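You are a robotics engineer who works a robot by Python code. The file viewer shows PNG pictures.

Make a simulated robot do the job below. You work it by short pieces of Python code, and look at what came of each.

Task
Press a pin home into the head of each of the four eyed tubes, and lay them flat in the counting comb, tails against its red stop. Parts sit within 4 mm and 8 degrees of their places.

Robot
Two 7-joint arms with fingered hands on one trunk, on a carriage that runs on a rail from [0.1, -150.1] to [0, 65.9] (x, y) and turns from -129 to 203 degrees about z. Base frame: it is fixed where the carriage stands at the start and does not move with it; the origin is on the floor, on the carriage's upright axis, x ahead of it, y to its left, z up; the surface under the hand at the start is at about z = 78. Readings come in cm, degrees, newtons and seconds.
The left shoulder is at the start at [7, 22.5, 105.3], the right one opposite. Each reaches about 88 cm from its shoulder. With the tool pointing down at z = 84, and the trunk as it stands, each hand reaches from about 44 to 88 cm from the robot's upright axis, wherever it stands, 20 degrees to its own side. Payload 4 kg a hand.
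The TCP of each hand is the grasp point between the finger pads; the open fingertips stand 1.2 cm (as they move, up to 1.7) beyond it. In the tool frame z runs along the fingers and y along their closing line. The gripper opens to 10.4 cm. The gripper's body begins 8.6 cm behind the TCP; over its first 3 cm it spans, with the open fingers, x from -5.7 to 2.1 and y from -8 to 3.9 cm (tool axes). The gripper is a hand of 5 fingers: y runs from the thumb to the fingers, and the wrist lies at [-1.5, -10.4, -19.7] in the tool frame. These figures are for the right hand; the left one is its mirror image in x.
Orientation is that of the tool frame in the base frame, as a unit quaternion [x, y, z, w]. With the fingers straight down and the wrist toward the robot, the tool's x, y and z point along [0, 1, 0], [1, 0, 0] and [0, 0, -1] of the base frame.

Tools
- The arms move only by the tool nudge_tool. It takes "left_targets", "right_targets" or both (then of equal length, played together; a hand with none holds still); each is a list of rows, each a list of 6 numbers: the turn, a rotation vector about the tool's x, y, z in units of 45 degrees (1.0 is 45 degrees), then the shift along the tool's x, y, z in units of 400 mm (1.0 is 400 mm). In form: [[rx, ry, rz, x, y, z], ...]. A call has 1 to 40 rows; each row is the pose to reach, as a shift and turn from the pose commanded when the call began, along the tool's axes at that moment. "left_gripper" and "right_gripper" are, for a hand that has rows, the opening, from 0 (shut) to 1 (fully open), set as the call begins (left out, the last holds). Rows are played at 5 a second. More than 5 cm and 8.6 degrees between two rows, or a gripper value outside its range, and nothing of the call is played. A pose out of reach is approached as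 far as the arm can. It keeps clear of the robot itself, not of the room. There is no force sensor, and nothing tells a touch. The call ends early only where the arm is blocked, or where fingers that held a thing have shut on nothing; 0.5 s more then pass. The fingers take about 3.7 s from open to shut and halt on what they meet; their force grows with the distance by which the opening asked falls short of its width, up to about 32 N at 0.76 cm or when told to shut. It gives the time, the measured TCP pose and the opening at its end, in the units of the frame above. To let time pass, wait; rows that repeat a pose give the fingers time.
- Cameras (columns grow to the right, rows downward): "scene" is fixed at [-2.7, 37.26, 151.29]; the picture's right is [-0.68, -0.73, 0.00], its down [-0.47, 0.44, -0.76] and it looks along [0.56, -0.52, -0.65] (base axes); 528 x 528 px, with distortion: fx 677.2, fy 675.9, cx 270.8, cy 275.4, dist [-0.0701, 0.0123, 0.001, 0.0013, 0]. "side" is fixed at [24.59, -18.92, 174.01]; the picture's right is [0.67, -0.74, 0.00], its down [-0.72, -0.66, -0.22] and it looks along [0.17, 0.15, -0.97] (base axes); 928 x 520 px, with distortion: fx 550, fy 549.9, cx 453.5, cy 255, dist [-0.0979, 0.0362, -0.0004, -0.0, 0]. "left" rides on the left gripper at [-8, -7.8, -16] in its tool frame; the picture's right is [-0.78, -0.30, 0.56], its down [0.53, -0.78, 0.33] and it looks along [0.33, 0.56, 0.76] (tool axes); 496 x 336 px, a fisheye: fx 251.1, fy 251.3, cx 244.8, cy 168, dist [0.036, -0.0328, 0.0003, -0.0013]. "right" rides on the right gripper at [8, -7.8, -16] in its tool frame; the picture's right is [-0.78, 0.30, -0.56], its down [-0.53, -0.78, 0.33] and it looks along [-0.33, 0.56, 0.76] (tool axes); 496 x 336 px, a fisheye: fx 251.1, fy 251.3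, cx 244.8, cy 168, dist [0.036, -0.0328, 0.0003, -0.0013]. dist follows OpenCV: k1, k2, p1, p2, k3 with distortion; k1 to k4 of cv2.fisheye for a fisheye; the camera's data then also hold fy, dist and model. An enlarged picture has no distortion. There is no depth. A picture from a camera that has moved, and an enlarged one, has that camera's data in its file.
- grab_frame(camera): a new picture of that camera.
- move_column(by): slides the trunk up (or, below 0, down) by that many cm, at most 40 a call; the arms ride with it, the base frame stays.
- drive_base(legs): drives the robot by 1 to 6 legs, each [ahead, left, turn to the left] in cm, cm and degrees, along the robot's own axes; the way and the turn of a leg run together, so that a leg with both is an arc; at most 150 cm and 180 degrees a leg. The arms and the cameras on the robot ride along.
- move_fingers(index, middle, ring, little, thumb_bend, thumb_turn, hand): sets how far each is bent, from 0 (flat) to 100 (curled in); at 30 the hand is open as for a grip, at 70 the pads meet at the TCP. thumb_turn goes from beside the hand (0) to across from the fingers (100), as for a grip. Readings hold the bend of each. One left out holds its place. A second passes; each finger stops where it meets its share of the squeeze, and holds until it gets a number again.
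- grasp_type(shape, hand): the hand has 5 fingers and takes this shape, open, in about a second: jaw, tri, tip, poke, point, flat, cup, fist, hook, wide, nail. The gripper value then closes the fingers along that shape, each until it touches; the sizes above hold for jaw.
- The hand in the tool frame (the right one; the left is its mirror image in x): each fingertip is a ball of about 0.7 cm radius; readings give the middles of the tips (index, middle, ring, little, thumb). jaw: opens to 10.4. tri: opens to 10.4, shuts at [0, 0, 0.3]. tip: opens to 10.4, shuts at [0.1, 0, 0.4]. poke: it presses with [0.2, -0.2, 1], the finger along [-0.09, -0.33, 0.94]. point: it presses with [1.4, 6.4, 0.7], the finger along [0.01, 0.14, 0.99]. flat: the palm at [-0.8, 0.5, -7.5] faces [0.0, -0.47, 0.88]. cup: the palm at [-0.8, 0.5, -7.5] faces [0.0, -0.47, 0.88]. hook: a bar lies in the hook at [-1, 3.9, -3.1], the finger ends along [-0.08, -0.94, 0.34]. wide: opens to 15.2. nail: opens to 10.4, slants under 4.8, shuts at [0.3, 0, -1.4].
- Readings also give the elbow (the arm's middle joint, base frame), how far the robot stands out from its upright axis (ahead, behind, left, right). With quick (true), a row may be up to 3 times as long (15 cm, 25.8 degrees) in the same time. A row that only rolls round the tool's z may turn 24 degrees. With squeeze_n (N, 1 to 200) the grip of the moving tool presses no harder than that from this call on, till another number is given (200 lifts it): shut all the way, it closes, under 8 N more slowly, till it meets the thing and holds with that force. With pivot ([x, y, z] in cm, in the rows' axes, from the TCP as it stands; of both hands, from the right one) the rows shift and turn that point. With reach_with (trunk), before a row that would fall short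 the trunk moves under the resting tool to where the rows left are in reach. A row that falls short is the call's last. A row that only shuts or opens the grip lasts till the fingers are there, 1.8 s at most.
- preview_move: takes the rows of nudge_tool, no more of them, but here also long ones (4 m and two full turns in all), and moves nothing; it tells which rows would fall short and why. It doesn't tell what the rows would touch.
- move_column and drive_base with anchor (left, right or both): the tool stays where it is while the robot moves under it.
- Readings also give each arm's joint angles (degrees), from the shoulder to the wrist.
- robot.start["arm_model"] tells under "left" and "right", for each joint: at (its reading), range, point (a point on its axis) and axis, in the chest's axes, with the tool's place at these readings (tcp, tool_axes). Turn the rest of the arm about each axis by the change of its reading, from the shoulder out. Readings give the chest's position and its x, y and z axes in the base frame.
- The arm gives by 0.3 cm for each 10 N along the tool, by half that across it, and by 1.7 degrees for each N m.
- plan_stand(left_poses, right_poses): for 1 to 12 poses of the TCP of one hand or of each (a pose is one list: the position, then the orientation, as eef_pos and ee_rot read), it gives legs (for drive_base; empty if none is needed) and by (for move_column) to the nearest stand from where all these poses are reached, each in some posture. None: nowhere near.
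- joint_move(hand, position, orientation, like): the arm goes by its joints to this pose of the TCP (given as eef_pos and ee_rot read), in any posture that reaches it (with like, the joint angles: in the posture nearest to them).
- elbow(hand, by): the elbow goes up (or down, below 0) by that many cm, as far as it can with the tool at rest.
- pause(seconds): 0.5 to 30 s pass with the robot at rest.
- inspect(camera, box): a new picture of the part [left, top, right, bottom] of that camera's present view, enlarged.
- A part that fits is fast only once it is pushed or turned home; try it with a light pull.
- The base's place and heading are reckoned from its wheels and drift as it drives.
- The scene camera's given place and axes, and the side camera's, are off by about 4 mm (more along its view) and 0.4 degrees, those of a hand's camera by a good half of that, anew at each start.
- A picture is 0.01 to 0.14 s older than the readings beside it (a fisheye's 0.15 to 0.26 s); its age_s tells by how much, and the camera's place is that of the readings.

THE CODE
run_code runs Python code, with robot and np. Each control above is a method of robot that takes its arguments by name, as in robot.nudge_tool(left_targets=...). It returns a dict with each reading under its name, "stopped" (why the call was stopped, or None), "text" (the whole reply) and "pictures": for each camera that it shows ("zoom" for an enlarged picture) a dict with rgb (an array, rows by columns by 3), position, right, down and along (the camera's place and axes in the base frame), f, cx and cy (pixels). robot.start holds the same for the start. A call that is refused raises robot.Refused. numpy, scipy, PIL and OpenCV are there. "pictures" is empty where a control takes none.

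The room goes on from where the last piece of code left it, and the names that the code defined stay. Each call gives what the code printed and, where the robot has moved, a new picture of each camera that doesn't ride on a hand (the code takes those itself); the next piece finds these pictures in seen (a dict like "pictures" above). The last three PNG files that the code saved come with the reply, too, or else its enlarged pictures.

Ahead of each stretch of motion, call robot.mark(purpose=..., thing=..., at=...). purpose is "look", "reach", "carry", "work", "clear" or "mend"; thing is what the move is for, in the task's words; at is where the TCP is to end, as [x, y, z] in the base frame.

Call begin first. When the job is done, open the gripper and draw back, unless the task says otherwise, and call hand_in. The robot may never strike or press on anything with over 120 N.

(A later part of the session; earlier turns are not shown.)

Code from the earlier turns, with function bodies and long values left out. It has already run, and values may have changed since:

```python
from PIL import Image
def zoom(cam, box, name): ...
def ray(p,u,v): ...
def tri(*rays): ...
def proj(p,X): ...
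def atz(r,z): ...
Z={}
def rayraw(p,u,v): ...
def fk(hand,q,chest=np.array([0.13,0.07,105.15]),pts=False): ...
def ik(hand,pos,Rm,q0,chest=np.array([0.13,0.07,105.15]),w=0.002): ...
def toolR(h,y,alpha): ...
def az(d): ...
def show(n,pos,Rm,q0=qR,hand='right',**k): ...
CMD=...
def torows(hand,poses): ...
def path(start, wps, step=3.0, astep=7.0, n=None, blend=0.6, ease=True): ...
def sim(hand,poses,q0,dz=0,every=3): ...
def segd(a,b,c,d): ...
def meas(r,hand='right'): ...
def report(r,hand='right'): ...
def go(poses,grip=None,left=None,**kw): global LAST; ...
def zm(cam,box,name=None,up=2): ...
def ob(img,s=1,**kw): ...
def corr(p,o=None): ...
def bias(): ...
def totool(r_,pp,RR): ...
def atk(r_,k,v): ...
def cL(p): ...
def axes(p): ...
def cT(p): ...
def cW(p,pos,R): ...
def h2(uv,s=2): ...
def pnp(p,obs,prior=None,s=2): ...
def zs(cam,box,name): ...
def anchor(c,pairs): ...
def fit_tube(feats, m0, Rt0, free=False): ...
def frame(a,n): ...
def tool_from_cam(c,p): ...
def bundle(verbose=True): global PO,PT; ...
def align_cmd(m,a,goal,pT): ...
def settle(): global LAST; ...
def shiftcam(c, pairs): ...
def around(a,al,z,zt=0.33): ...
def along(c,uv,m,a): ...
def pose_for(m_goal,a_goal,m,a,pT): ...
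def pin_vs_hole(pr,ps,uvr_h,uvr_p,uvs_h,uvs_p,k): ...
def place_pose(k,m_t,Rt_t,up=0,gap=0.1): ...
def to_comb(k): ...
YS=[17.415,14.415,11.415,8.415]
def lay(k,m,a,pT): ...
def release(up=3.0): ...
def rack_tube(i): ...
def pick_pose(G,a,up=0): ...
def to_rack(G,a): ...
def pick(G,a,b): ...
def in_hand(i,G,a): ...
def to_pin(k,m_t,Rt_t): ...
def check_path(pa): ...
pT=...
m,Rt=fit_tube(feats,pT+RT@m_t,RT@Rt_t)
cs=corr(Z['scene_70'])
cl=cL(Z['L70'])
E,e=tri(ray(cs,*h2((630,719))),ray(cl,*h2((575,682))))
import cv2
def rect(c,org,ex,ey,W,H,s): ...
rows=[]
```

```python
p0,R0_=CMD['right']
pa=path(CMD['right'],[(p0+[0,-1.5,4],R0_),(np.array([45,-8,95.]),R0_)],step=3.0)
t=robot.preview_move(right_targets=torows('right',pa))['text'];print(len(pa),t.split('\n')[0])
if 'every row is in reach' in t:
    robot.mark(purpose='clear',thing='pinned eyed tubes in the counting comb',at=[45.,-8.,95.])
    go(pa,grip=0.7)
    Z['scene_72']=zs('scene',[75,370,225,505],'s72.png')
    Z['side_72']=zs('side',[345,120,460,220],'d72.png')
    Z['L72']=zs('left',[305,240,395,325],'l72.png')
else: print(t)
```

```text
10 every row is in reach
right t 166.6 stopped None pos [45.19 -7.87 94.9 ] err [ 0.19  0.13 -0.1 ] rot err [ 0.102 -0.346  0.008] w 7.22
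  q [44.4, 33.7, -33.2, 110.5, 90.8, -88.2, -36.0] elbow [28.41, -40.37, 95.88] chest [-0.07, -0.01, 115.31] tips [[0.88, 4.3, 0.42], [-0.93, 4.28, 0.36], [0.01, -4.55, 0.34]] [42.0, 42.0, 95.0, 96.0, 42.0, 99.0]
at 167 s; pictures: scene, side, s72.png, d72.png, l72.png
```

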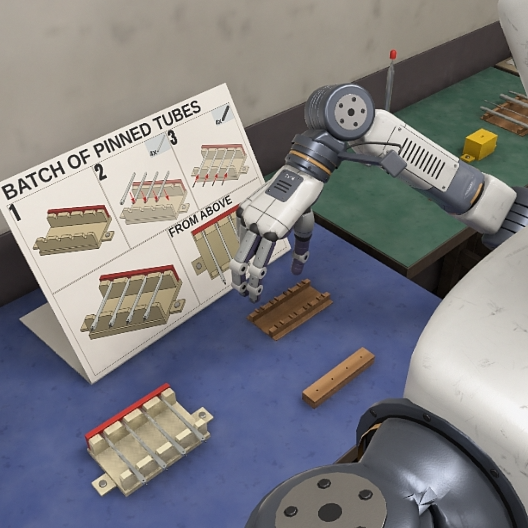

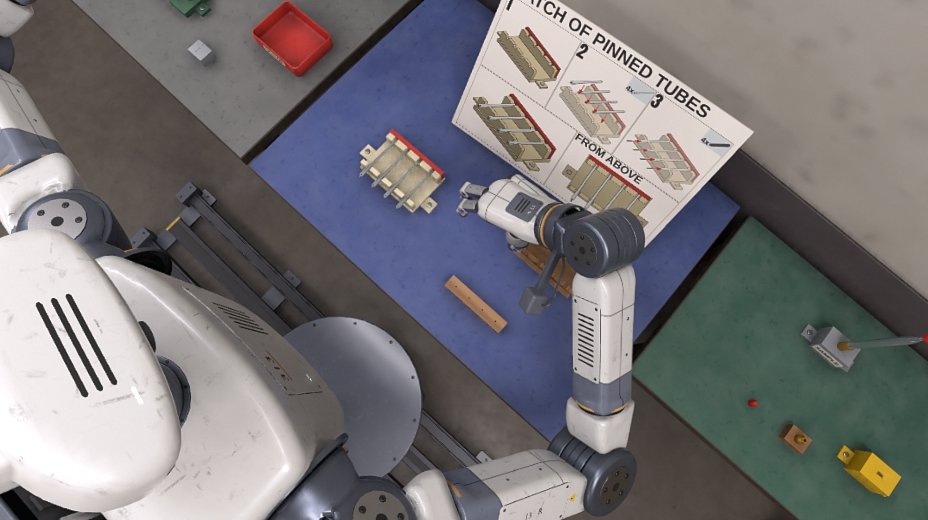

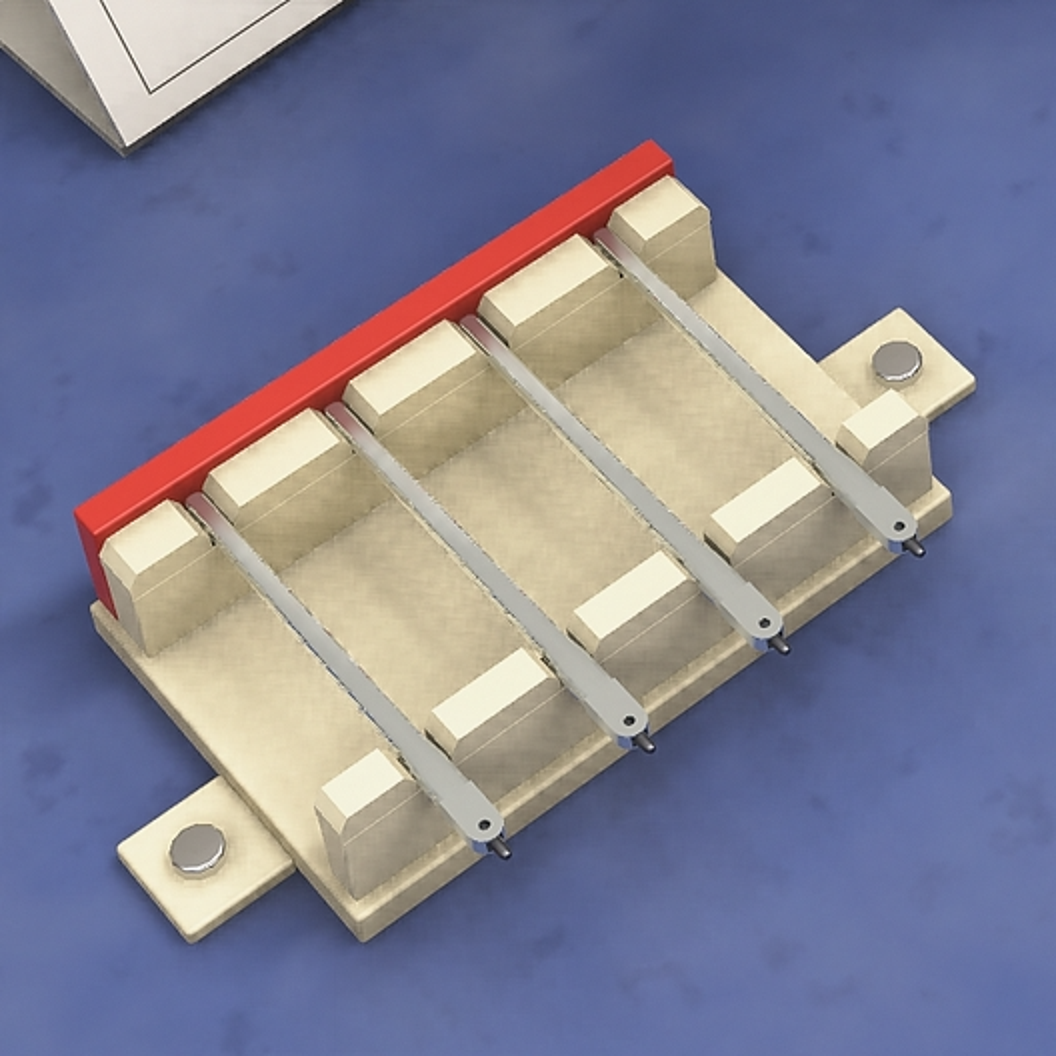

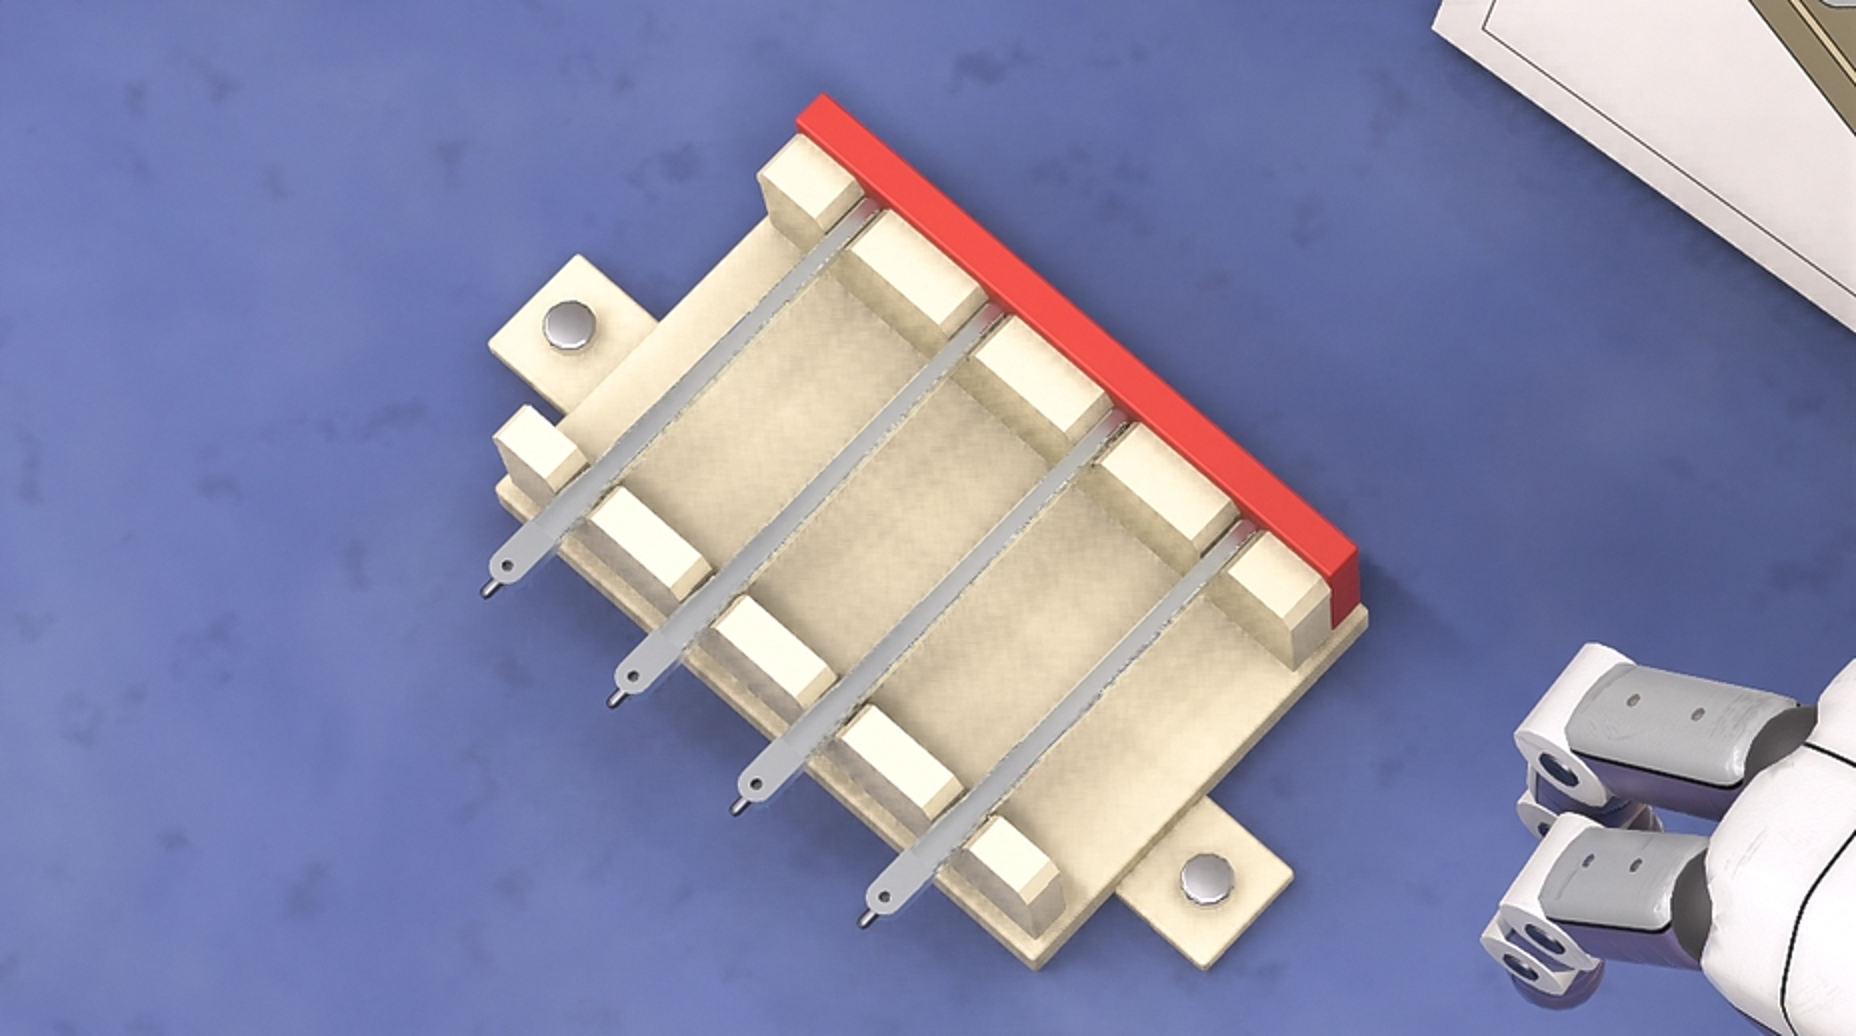

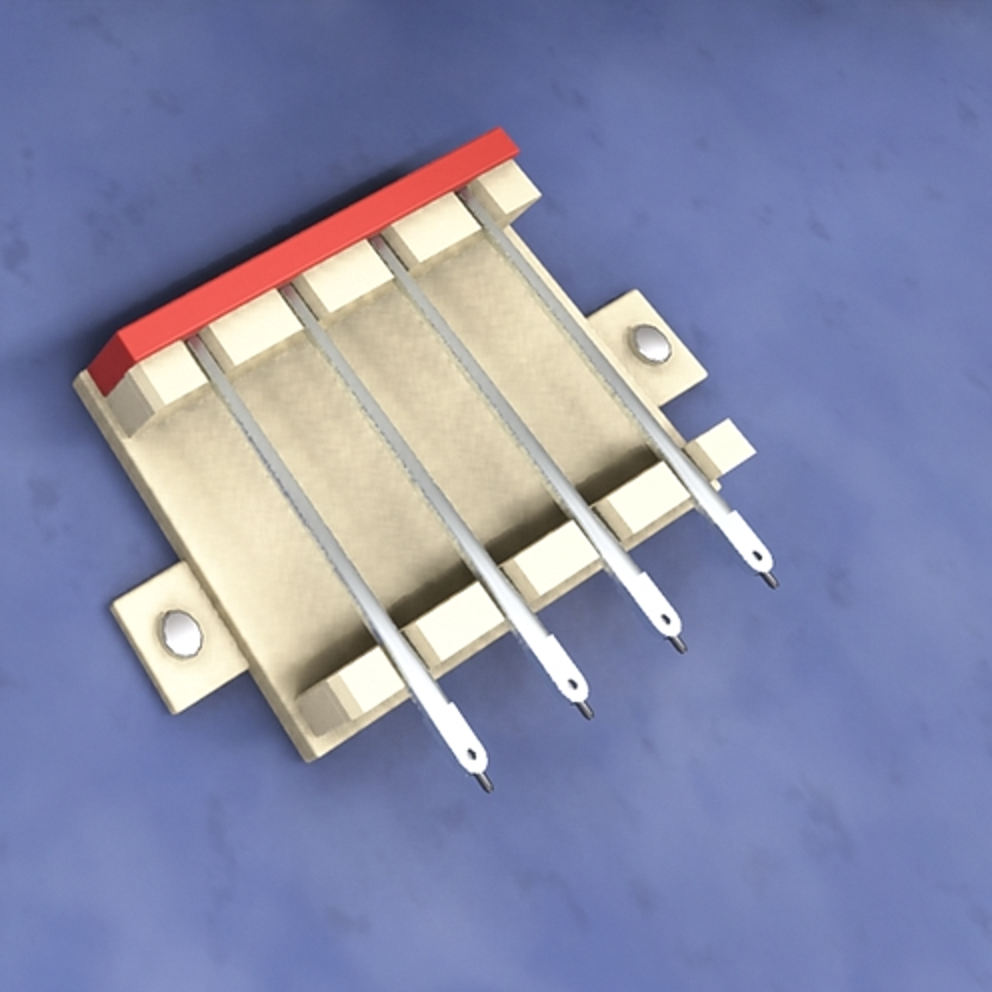

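Request:
hand_in()

```text
Handed in.
```

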